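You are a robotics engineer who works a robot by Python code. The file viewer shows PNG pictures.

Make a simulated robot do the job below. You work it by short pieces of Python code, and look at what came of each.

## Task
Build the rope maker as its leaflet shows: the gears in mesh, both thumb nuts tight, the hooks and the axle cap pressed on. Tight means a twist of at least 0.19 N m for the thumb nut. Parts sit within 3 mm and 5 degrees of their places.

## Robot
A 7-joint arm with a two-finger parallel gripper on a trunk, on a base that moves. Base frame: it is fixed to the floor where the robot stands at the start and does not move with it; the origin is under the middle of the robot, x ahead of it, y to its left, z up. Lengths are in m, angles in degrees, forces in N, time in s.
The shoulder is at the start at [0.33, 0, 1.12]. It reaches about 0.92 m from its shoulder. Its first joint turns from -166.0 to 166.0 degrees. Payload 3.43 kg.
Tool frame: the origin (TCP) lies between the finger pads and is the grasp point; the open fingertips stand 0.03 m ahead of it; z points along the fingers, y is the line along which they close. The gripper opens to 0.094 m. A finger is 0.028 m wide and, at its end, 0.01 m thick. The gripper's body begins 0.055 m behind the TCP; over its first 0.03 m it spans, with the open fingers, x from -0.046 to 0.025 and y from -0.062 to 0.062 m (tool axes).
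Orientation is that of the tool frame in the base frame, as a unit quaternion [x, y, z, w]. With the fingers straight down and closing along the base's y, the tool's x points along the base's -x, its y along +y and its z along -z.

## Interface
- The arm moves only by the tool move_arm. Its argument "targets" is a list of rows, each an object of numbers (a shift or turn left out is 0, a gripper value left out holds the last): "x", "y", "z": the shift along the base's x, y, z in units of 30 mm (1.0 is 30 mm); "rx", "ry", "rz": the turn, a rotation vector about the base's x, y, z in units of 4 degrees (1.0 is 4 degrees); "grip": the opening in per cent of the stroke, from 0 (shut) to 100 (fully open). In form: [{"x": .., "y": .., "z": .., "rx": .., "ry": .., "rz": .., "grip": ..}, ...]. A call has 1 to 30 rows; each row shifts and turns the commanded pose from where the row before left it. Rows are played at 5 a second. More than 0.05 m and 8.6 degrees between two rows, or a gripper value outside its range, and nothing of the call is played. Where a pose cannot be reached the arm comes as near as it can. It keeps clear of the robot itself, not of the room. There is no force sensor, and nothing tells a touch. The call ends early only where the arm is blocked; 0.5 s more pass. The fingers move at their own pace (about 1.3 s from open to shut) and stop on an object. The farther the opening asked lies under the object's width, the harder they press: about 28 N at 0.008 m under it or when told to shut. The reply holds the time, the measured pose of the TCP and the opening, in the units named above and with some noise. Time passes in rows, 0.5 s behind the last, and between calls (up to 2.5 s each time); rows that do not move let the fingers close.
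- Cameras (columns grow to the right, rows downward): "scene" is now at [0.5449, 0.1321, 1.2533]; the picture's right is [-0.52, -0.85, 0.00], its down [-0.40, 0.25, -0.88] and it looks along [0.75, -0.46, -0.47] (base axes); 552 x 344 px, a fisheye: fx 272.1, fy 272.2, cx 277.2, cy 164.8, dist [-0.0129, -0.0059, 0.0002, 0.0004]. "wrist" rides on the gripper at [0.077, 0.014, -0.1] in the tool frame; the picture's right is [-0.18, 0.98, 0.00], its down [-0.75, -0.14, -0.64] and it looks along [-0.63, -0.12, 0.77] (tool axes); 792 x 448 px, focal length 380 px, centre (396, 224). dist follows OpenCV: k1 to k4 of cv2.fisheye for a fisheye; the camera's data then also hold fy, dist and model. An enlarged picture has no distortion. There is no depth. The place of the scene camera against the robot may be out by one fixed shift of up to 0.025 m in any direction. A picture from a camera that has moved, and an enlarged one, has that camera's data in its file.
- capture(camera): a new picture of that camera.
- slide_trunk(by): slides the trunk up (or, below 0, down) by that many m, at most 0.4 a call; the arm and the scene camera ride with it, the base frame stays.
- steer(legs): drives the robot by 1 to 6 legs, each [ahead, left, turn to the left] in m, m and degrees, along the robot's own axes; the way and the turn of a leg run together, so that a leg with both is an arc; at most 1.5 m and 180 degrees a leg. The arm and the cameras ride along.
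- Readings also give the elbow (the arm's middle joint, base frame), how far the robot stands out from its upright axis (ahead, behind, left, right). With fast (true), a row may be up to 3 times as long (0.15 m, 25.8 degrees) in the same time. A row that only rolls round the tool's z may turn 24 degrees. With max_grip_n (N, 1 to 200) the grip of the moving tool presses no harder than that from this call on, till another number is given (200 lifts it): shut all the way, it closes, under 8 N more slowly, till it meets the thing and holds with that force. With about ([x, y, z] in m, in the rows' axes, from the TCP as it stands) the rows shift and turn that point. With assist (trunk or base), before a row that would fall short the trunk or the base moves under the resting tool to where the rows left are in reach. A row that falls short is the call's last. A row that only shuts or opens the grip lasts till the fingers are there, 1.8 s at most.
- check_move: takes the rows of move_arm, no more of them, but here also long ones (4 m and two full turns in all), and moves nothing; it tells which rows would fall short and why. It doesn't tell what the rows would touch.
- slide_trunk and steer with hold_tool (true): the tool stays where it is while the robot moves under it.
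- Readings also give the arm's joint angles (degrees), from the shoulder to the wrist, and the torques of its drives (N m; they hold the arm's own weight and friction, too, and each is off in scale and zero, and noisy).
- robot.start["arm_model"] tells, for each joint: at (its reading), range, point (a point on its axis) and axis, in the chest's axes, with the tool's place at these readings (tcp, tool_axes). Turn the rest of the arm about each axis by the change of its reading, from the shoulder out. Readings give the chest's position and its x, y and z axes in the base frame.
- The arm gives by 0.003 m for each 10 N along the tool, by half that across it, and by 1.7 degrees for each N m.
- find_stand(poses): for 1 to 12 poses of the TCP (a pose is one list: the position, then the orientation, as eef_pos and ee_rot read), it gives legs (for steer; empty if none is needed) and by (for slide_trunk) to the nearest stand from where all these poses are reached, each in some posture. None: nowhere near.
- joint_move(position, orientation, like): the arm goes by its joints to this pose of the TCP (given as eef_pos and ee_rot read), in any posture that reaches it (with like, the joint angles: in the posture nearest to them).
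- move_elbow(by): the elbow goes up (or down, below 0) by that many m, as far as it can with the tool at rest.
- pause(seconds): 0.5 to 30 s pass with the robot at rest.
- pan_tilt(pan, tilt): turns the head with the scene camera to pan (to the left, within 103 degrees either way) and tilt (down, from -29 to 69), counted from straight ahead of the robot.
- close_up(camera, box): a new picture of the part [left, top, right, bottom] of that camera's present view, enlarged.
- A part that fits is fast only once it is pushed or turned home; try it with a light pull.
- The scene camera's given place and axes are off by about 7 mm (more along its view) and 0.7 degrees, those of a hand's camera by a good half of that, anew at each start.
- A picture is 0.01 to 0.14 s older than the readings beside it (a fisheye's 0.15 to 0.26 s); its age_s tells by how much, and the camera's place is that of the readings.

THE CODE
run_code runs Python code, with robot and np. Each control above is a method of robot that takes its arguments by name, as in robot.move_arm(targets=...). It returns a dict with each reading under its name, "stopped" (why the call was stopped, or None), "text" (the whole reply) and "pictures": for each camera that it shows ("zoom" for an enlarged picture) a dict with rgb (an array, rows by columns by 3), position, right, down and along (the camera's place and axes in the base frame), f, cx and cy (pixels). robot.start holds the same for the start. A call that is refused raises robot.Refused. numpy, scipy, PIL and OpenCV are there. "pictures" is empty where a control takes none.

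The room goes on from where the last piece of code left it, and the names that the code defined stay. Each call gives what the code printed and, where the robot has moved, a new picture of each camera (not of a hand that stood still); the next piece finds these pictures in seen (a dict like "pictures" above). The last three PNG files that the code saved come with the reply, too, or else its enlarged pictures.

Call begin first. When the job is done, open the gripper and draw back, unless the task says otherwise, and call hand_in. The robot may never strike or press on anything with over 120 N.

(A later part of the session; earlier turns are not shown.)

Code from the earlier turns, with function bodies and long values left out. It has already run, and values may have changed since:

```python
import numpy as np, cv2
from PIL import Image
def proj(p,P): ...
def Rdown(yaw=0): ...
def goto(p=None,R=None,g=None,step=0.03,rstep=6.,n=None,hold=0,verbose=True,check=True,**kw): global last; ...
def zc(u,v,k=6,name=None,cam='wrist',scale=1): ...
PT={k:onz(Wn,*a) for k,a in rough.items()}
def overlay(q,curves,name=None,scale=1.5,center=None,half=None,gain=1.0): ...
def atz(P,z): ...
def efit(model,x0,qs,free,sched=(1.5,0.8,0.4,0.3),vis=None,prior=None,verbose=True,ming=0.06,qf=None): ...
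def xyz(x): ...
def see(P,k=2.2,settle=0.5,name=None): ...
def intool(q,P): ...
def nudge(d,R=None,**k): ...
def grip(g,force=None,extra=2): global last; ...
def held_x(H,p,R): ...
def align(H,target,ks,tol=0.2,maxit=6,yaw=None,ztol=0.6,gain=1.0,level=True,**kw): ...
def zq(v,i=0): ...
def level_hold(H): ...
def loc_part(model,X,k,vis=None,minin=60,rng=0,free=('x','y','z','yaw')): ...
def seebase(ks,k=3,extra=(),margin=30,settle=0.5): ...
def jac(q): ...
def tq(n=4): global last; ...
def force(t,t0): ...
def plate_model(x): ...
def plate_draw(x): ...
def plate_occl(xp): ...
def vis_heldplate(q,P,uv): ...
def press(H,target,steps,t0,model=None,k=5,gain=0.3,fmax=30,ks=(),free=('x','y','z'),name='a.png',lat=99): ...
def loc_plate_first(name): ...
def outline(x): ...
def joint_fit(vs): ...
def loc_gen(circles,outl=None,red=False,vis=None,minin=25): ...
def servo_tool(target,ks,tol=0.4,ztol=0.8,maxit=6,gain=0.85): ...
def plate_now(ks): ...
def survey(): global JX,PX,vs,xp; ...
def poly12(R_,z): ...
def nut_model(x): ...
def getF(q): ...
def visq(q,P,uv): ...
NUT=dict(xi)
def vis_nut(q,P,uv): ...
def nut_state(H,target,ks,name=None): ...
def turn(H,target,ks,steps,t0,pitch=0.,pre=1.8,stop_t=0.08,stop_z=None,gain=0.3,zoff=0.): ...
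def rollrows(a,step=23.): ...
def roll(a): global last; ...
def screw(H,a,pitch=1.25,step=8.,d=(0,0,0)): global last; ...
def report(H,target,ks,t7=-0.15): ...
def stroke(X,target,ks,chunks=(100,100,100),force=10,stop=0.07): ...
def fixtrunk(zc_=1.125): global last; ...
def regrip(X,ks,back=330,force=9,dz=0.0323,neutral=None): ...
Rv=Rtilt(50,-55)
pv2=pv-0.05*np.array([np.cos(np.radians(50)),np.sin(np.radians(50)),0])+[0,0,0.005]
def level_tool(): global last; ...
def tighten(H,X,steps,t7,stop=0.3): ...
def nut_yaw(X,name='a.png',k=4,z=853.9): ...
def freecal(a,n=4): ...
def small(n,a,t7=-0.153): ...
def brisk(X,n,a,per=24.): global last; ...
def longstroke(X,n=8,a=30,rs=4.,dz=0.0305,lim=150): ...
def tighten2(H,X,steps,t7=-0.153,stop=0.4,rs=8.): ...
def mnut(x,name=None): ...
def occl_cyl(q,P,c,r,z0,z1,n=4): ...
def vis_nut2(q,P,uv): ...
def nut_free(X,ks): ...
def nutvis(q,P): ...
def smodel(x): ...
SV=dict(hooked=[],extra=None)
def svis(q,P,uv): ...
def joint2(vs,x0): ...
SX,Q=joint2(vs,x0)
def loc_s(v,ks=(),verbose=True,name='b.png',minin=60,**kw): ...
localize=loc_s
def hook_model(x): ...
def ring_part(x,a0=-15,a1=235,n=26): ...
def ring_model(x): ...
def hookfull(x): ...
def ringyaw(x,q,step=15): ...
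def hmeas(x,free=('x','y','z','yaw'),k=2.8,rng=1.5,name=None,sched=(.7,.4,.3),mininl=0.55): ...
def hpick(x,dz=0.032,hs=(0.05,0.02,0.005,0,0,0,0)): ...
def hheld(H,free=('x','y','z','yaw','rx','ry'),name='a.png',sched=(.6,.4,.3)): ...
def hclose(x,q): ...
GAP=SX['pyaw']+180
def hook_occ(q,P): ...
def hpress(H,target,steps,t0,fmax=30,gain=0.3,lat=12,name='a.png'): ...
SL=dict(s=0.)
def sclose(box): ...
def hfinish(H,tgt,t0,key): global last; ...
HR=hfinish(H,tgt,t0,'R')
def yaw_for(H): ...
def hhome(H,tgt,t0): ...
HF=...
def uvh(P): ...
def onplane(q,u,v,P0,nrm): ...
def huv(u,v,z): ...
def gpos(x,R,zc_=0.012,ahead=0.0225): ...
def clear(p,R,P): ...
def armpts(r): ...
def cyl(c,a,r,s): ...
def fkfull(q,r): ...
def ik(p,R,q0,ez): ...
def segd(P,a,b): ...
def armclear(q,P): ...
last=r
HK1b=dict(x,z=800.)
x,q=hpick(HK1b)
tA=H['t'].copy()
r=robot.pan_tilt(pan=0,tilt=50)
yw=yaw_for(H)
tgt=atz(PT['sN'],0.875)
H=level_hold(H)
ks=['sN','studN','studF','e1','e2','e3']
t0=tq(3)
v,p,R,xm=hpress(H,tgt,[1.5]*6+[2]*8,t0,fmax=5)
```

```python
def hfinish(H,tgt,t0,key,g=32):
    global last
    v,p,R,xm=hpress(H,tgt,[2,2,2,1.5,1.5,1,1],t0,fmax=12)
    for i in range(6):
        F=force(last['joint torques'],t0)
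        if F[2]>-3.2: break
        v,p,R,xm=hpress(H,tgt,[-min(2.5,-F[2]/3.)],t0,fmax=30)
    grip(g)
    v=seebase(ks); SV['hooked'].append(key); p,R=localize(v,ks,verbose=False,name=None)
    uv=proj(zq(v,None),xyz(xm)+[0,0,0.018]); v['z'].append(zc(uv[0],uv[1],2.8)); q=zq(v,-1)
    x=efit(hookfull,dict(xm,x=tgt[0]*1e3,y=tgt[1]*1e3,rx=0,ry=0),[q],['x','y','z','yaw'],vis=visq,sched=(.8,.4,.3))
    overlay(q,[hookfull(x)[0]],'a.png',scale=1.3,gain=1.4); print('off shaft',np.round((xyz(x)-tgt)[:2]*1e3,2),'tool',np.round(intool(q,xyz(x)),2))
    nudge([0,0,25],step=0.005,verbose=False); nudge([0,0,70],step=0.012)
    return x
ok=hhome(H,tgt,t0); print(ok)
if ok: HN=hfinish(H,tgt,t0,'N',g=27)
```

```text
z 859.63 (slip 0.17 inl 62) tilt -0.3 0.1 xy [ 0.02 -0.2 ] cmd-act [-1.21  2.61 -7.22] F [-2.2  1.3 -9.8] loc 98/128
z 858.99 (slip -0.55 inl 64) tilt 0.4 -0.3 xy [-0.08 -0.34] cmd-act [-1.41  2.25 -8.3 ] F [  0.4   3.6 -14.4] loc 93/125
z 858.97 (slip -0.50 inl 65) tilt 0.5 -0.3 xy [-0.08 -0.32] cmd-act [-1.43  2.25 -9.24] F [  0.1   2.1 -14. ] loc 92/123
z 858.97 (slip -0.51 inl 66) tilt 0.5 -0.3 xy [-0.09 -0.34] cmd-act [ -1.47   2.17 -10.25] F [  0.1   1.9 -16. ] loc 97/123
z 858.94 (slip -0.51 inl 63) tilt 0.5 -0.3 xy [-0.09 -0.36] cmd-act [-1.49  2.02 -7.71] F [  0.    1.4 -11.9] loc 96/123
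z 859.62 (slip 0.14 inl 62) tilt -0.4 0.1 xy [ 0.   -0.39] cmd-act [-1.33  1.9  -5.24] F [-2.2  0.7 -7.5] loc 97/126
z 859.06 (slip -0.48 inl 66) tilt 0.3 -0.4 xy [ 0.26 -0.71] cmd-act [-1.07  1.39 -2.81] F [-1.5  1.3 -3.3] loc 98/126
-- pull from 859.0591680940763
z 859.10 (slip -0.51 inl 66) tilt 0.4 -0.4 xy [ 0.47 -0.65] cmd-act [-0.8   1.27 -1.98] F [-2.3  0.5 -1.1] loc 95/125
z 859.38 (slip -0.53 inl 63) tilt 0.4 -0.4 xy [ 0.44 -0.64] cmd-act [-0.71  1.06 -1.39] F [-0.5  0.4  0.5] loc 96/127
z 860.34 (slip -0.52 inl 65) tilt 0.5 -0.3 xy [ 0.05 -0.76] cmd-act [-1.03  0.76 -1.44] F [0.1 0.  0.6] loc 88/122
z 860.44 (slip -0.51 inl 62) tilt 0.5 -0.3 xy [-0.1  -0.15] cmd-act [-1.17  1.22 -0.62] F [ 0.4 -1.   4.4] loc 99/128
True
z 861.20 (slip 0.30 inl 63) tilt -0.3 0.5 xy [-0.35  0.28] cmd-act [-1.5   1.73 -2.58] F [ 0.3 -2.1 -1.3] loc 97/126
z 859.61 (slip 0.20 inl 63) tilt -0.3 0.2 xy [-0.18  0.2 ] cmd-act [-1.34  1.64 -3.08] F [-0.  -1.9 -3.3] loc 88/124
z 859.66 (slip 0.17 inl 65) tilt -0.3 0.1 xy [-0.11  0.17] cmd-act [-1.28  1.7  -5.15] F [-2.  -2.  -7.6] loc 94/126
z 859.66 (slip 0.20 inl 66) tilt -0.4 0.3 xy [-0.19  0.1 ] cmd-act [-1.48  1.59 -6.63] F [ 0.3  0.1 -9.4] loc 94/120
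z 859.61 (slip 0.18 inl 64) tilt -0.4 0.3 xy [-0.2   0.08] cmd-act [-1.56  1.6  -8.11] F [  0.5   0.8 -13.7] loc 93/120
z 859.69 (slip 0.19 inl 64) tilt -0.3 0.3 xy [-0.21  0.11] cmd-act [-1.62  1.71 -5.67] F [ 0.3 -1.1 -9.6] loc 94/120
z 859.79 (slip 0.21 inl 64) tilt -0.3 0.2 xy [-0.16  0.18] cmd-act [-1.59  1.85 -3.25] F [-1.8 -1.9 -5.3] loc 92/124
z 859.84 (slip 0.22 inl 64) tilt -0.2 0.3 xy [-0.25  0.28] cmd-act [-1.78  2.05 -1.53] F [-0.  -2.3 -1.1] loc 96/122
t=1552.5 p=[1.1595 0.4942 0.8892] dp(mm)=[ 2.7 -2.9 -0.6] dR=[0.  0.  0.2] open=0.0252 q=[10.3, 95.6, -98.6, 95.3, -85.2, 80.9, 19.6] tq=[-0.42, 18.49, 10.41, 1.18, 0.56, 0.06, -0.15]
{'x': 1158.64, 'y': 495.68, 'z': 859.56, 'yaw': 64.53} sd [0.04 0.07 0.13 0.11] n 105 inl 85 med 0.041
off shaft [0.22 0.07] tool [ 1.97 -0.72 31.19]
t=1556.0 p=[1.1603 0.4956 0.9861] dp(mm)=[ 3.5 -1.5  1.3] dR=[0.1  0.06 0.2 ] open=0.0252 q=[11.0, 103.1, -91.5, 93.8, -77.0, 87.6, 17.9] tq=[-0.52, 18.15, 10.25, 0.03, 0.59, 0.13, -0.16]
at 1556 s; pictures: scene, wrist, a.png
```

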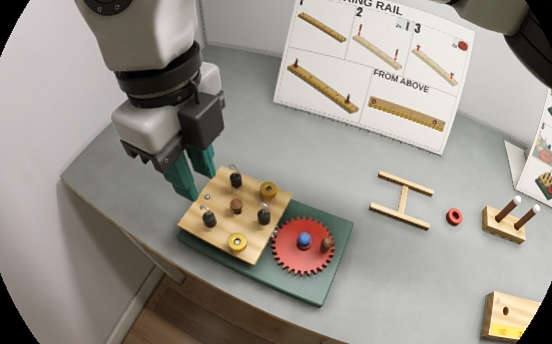

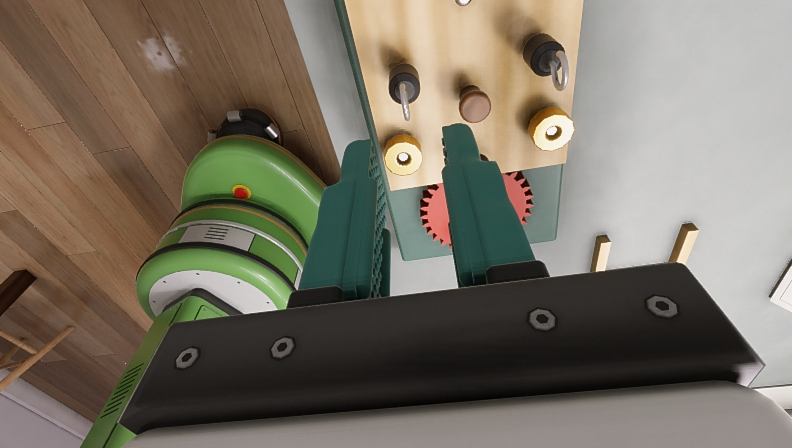

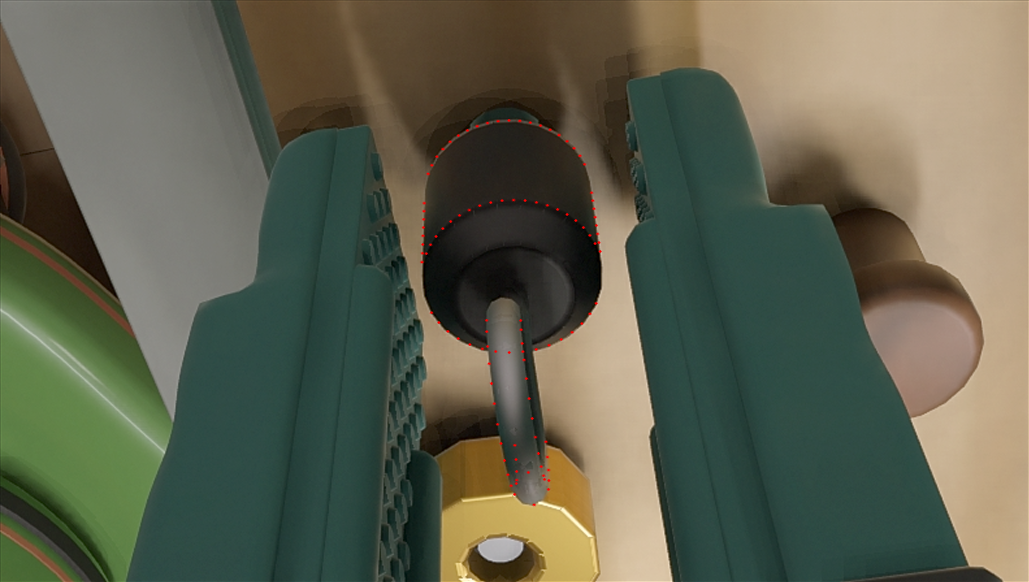

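```python
SV['extra']=None
goto([1.15,0.47,1.0],Rdown(-25),g=100)
ks=['studN','studF','sF','sN','sR','axle']
v=seebase(ks,k=3,margin=45); p,R=localize(v,ks,name=None,verbose=False); print(v['fit'])
def bestq(v,P):
    qs=[zq(v,i) for i in range(len(v['z']))]; d=[np.abs((proj(q,P)-[396,224])/[396,224]).max() for q in qs]; return zq(v,int(np.argmin(d)))
for k,s in (('a','studF'),('b','studN')):
    q=bestq(v,PT[s]); xn=efit(nut_model,dict(NUT,x=SX[k+'x'],y=SX[k+'y'],z=SX[k+'z'],yaw=SX[k+'w']),[q],['x','y','z','yaw'],vis=visq,sched=(.4,.3,.2)); print(s,'was',SX[k+'w'])
for k,xh in (('R',HR),('F',HF),('N',HN)):
    uv=proj(zq(v,None),xyz(xh)+[0,0,0.02]); v['z'].append(zc(uv[0],uv[1],3.5)); q=zq(v,-1)
    xx=efit(hookfull,dict(xh),[q],['x','y','z','yaw','rx','ry'],vis=visq,sched=(.7,.4,.3)); print(k,np.round((xyz(xx)-PT['s'+k])[:2]*1e3,2))
r=robot.close_up(camera='wrist',box=[130,0,560,243]); Image.fromarray(r['pictures']['zoom']['rgb']).resize((1386,784)).save('a.png')
```

```text
t=1559.7 p=[1.1522 0.4688 1.0011] dp(mm)=[ 2.2 -1.2  1.1] dR=[-0.11  0.02  0.04] open=0.0943 q=[14.8, 99.7, -84.8, 97.8, -79.6, 93.9, -71.3] tq=[0.15, 17.62, 10.23, 0.47, 0.63, 0.15, -0.16]
{'x': -0.19096534472392473, 'y': -0.42831705049413826, 'z': 0.27835050218748403, 'u': 0.0010140877642855288, 'v': -0.00805026220899737, 'w': -0.04258269228425019, '_n': 441, '_inl': 312, '_med': 0.04828628474029208}
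{'x': 1216.57, 'y': 413.02, 'z': 853.38, 'yaw': 4.69} sd [0.12 0.07 0.22 0.45] n 44 inl 33 med 0.017
studF was 4.671717852243915
{'x': 1128.42, 'y': 454.02, 'z': 853.95, 'yaw': -12.45} sd [0.03 0.03 0.15 0.35] n 48 inl 43 med 0.021
studN was -12.515221237278283
{'x': 1164.93, 'y': 418.09, 'z': 859.22, 'yaw': 64.04, 'rx': 0.31, 'ry': -0.1} sd [0.08 0.1  0.27 0.22 0.08 0.06] n 105 inl 81 med 0.056
R [-0.45  0.02]
{'x': 1229.64, 'y': 463.29, 'z': 858.96, 'yaw': 64.92, 'rx': 0.15, 'ry': -0.08} sd [0.15 0.06 0.26 0.27 0.06 0.08] n 107 inl 73 med 0.073
F [0.51 0.34]
{'x': 1158.94, 'y': 495.43, 'z': 857.96, 'yaw': 64.41, 'rx': 0.21, 'ry': 0.2} sd [0.07 0.02 0.28 0.2  0.05 0.07] n 101 inl 85 med 0.036
N [ 0.53 -0.18]
at 1560 s; pictures: scene, wrist, a.png
```

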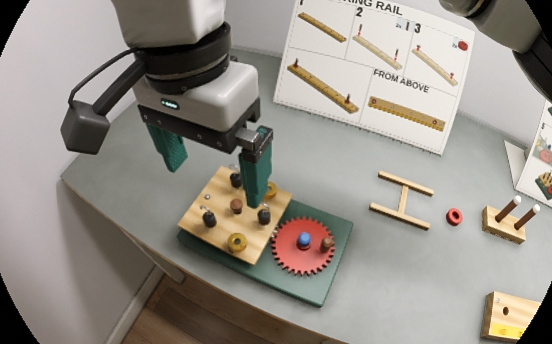

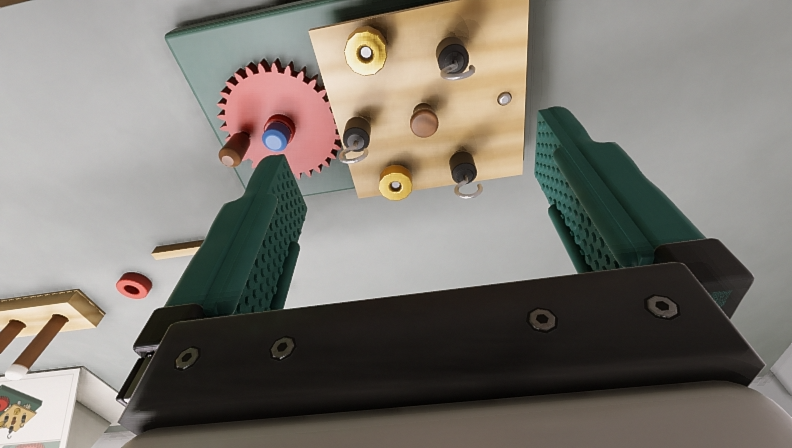

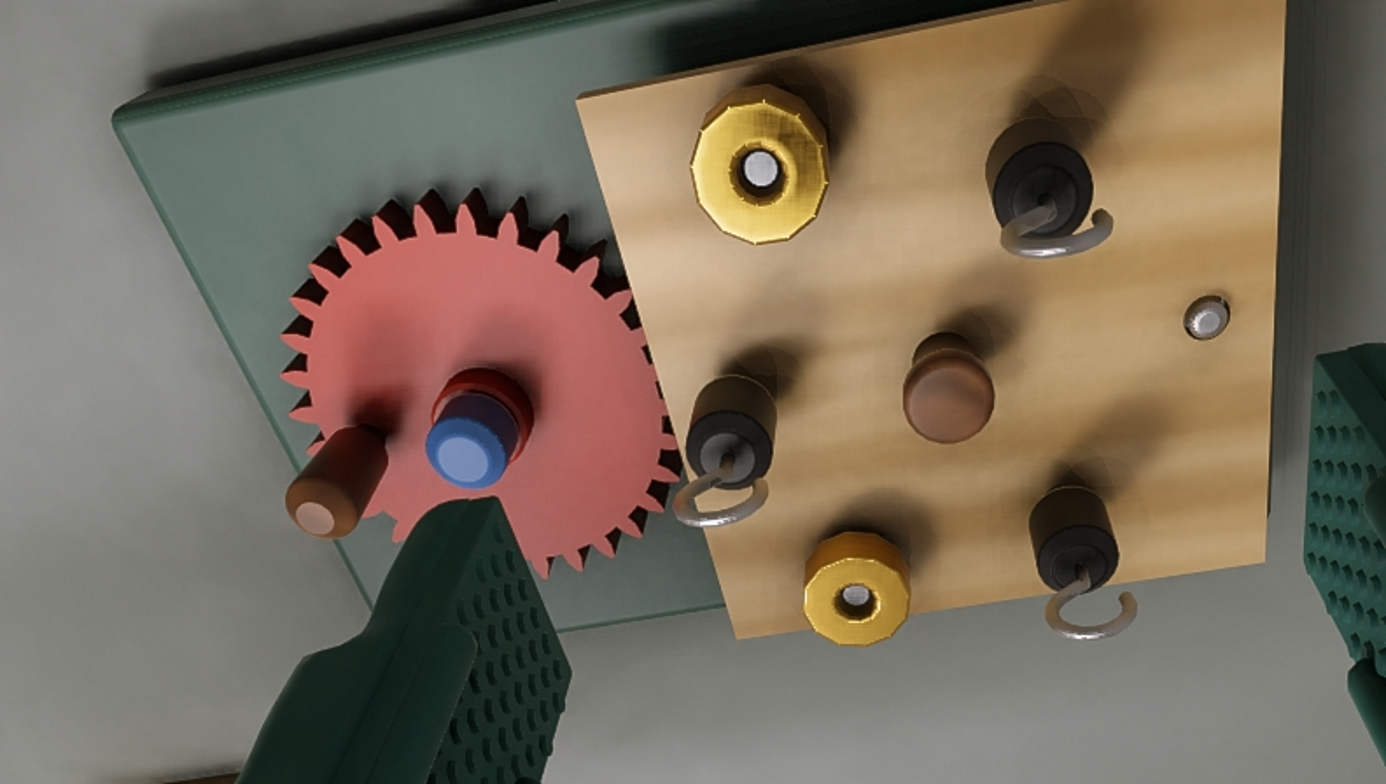

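```python
goto([1.12,0.27,1.01],Rdown(10))
goto(np.array(pv2)+[0,0,0.09],Rv,step=0.015,rstep=5)
goto(pv2,Rv,step=0.012)
v=see(np.array([1.165,0.42,0.85]),k=2.2); Image.fromarray(zq(v,0)['rgb']).resize((1584,896),Image.BICUBIC).save('a.png')
```

```text
t=1562.0 p=[1.1218 0.269  1.0129] dp(mm)=[ 1.8 -1.   2.9] dR=[ 0.13 -0.22  0.1 ] open=0.0943 q=[48.2, 96.7, -77.1, 119.9, -77.8, 97.4, -117.2] tq=[-0.32, 14.21, 9.1, 0.24, 0.54, 0.13, -0.12]
t=1565.1 p=[1.101  0.2577 1.0042] dp(mm)=[ 2.1 -2.5  3.4] dR=[-0.07 -0.26  0.05] open=0.0943 q=[82.0, 66.2, -74.2, 144.8, -99.9, 63.6, -171.5] tq=[-0.37, 11.08, 7.07, 2.01, 0.42, -0.57, -0.16]
t=1567.2 p=[1.1006 0.2583 0.9121] dp(mm)=[ 1.7 -1.9  1.3] dR=[ 0.02 -0.1   0.03] open=0.0943 q=[88.4, 74.3, -101.4, 143.0, -114.7, 41.0, -172.4] tq=[-0.66, 10.5, 8.04, 4.67, 0.48, -0.49, -0.12]
at 1568 s; pictures: scene, wrist, a.png
```

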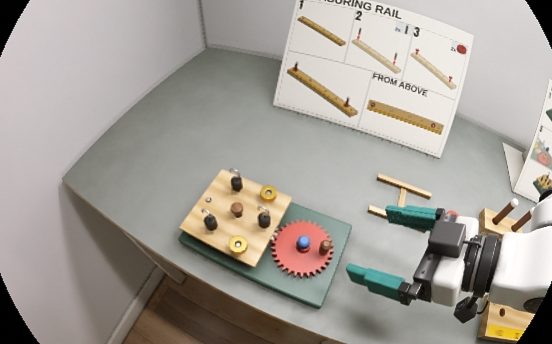

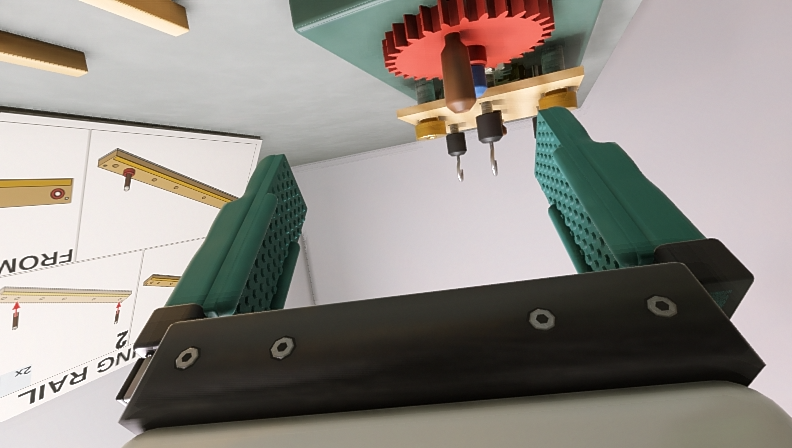

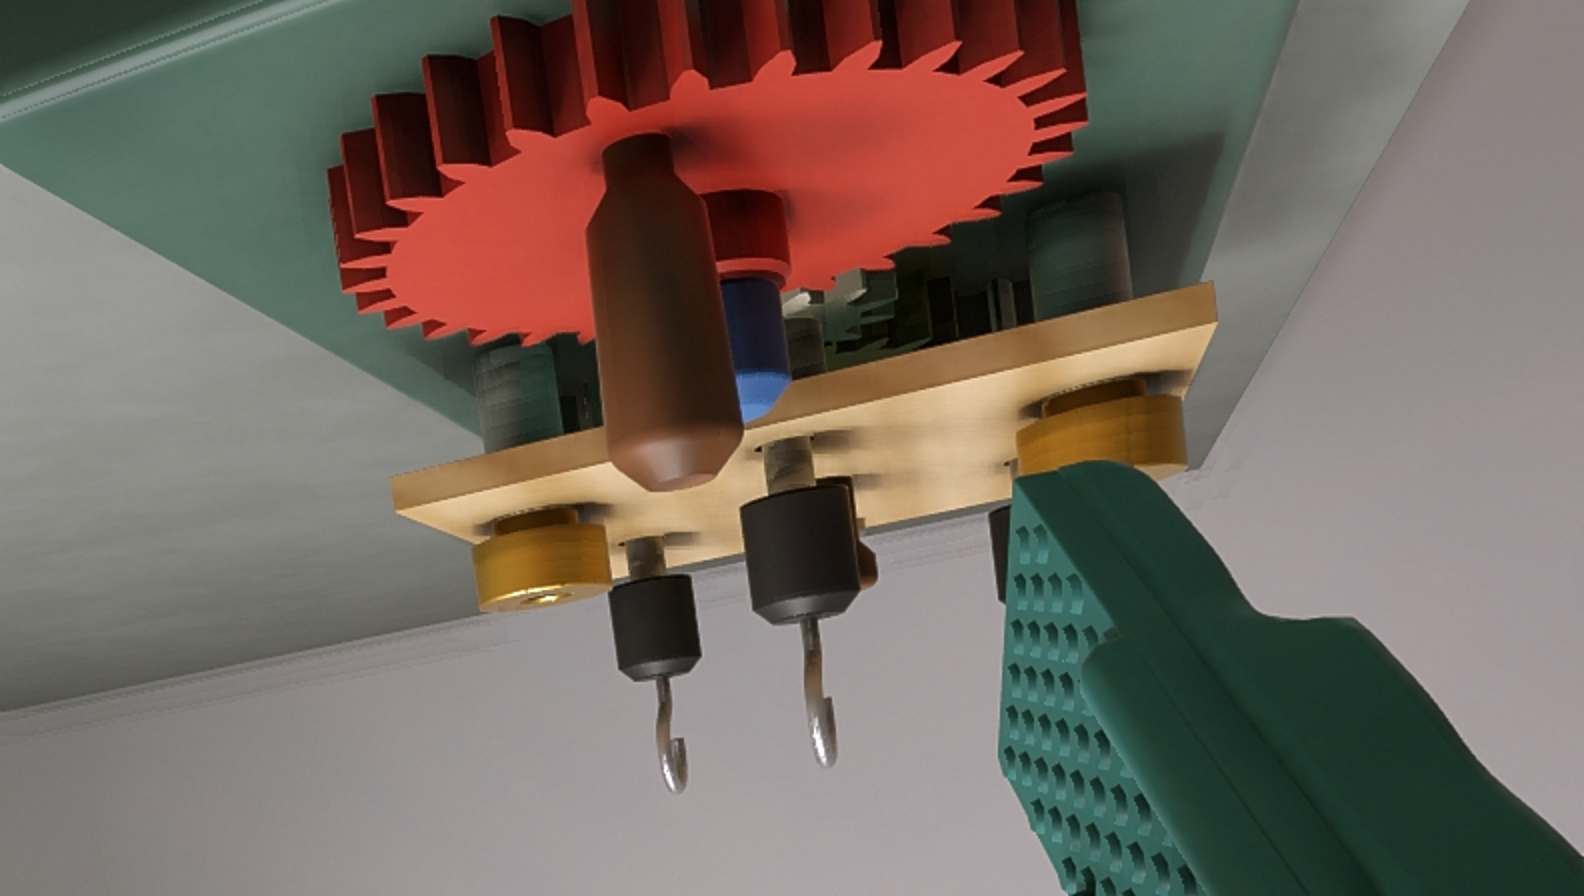

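```python
goto(np.array(pv2)+[0,0,0.10],Rv,step=0.015)
goto([1.10,0.2,1.06],Rdown(-20),step=0.015,rstep=5)
goto([1.05,0.05,1.12],Rdown(-60),step=0.02)
ims=[]
for pan in (0,-55):
    r=robot.pan_tilt(pan=pan,tilt=45); robot.pause(seconds=0.6); ims.append(robot.capture(camera='scene')['pictures']['scene']['rgb'])
Image.fromarray(np.hstack(ims)).resize((1932,602),Image.BICUBIC).save('a.png')
r=robot.pan_tilt(pan=-15,tilt=45)
```

```text
t=1569.4 p=[1.1009 0.259  1.0123] dp(mm)=[ 2.  -1.2  1.5] dR=[ 0.   -0.05 -0.01] open=0.0943 q=[84.5, 98.3, -89.7, 145.2, -102.2, 29.9, -159.1] tq=[-0.02, 10.82, 7.73, 1.31, 0.38, -0.57, -0.18]
t=1573.5 p=[1.1024 0.2015 1.0585] dp(mm)=[ 2.4  1.5 -1.5] dR=[-0.13 -0.09 -0.15] open=0.0943 q=[64.3, 109.7, -78.9, 123.0, -67.7, 88.3, -99.9] tq=[-0.3, 12.75, 8.37, -0.87, 0.51, 0.05, -0.15]
t=1575.7 p=[1.0525 0.0467 1.1209] dp(mm)=[ 2.5 -3.3  0.9] dR=[0.21 0.14 0.25] open=0.0943 q=[94.7, 111.0, -70.0, 119.9, -61.6, 95.6, -90.1] tq=[-0.64, 12.62, 8.65, -1.8, 0.61, 0.13, -0.18]
at 1581 s; pictures: scene, wrist, a.png
```

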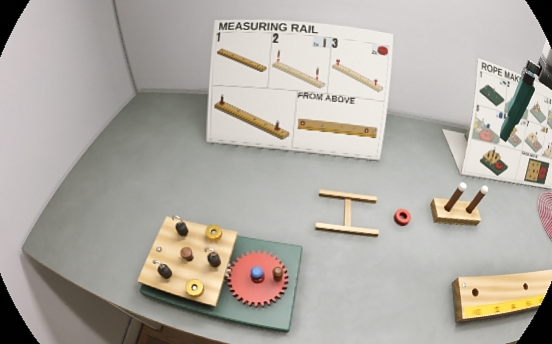

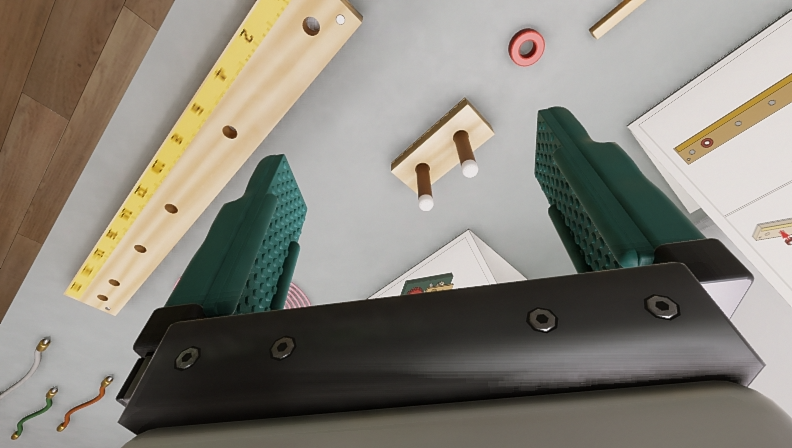

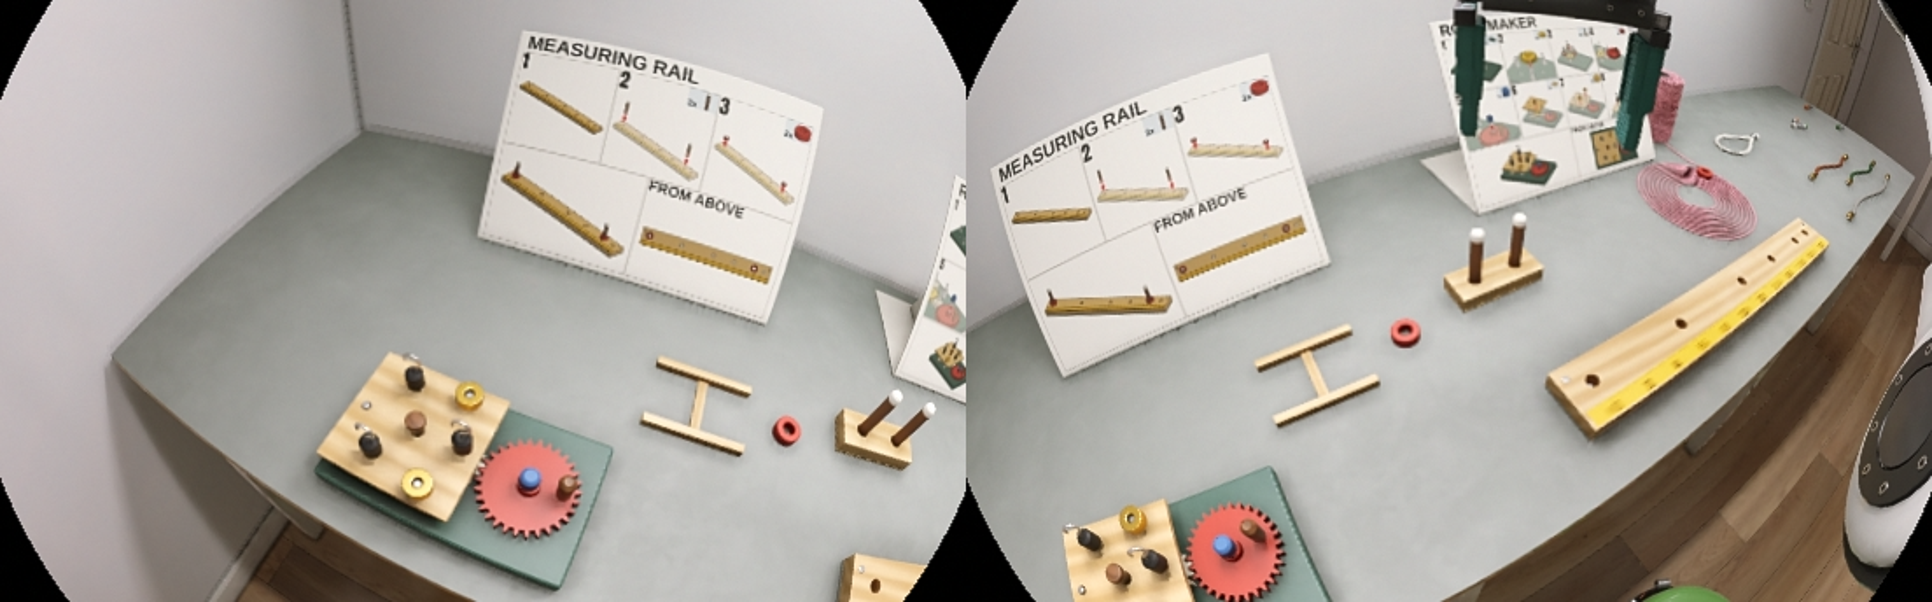

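Request:
hand_in()

```text
Handed in.
```

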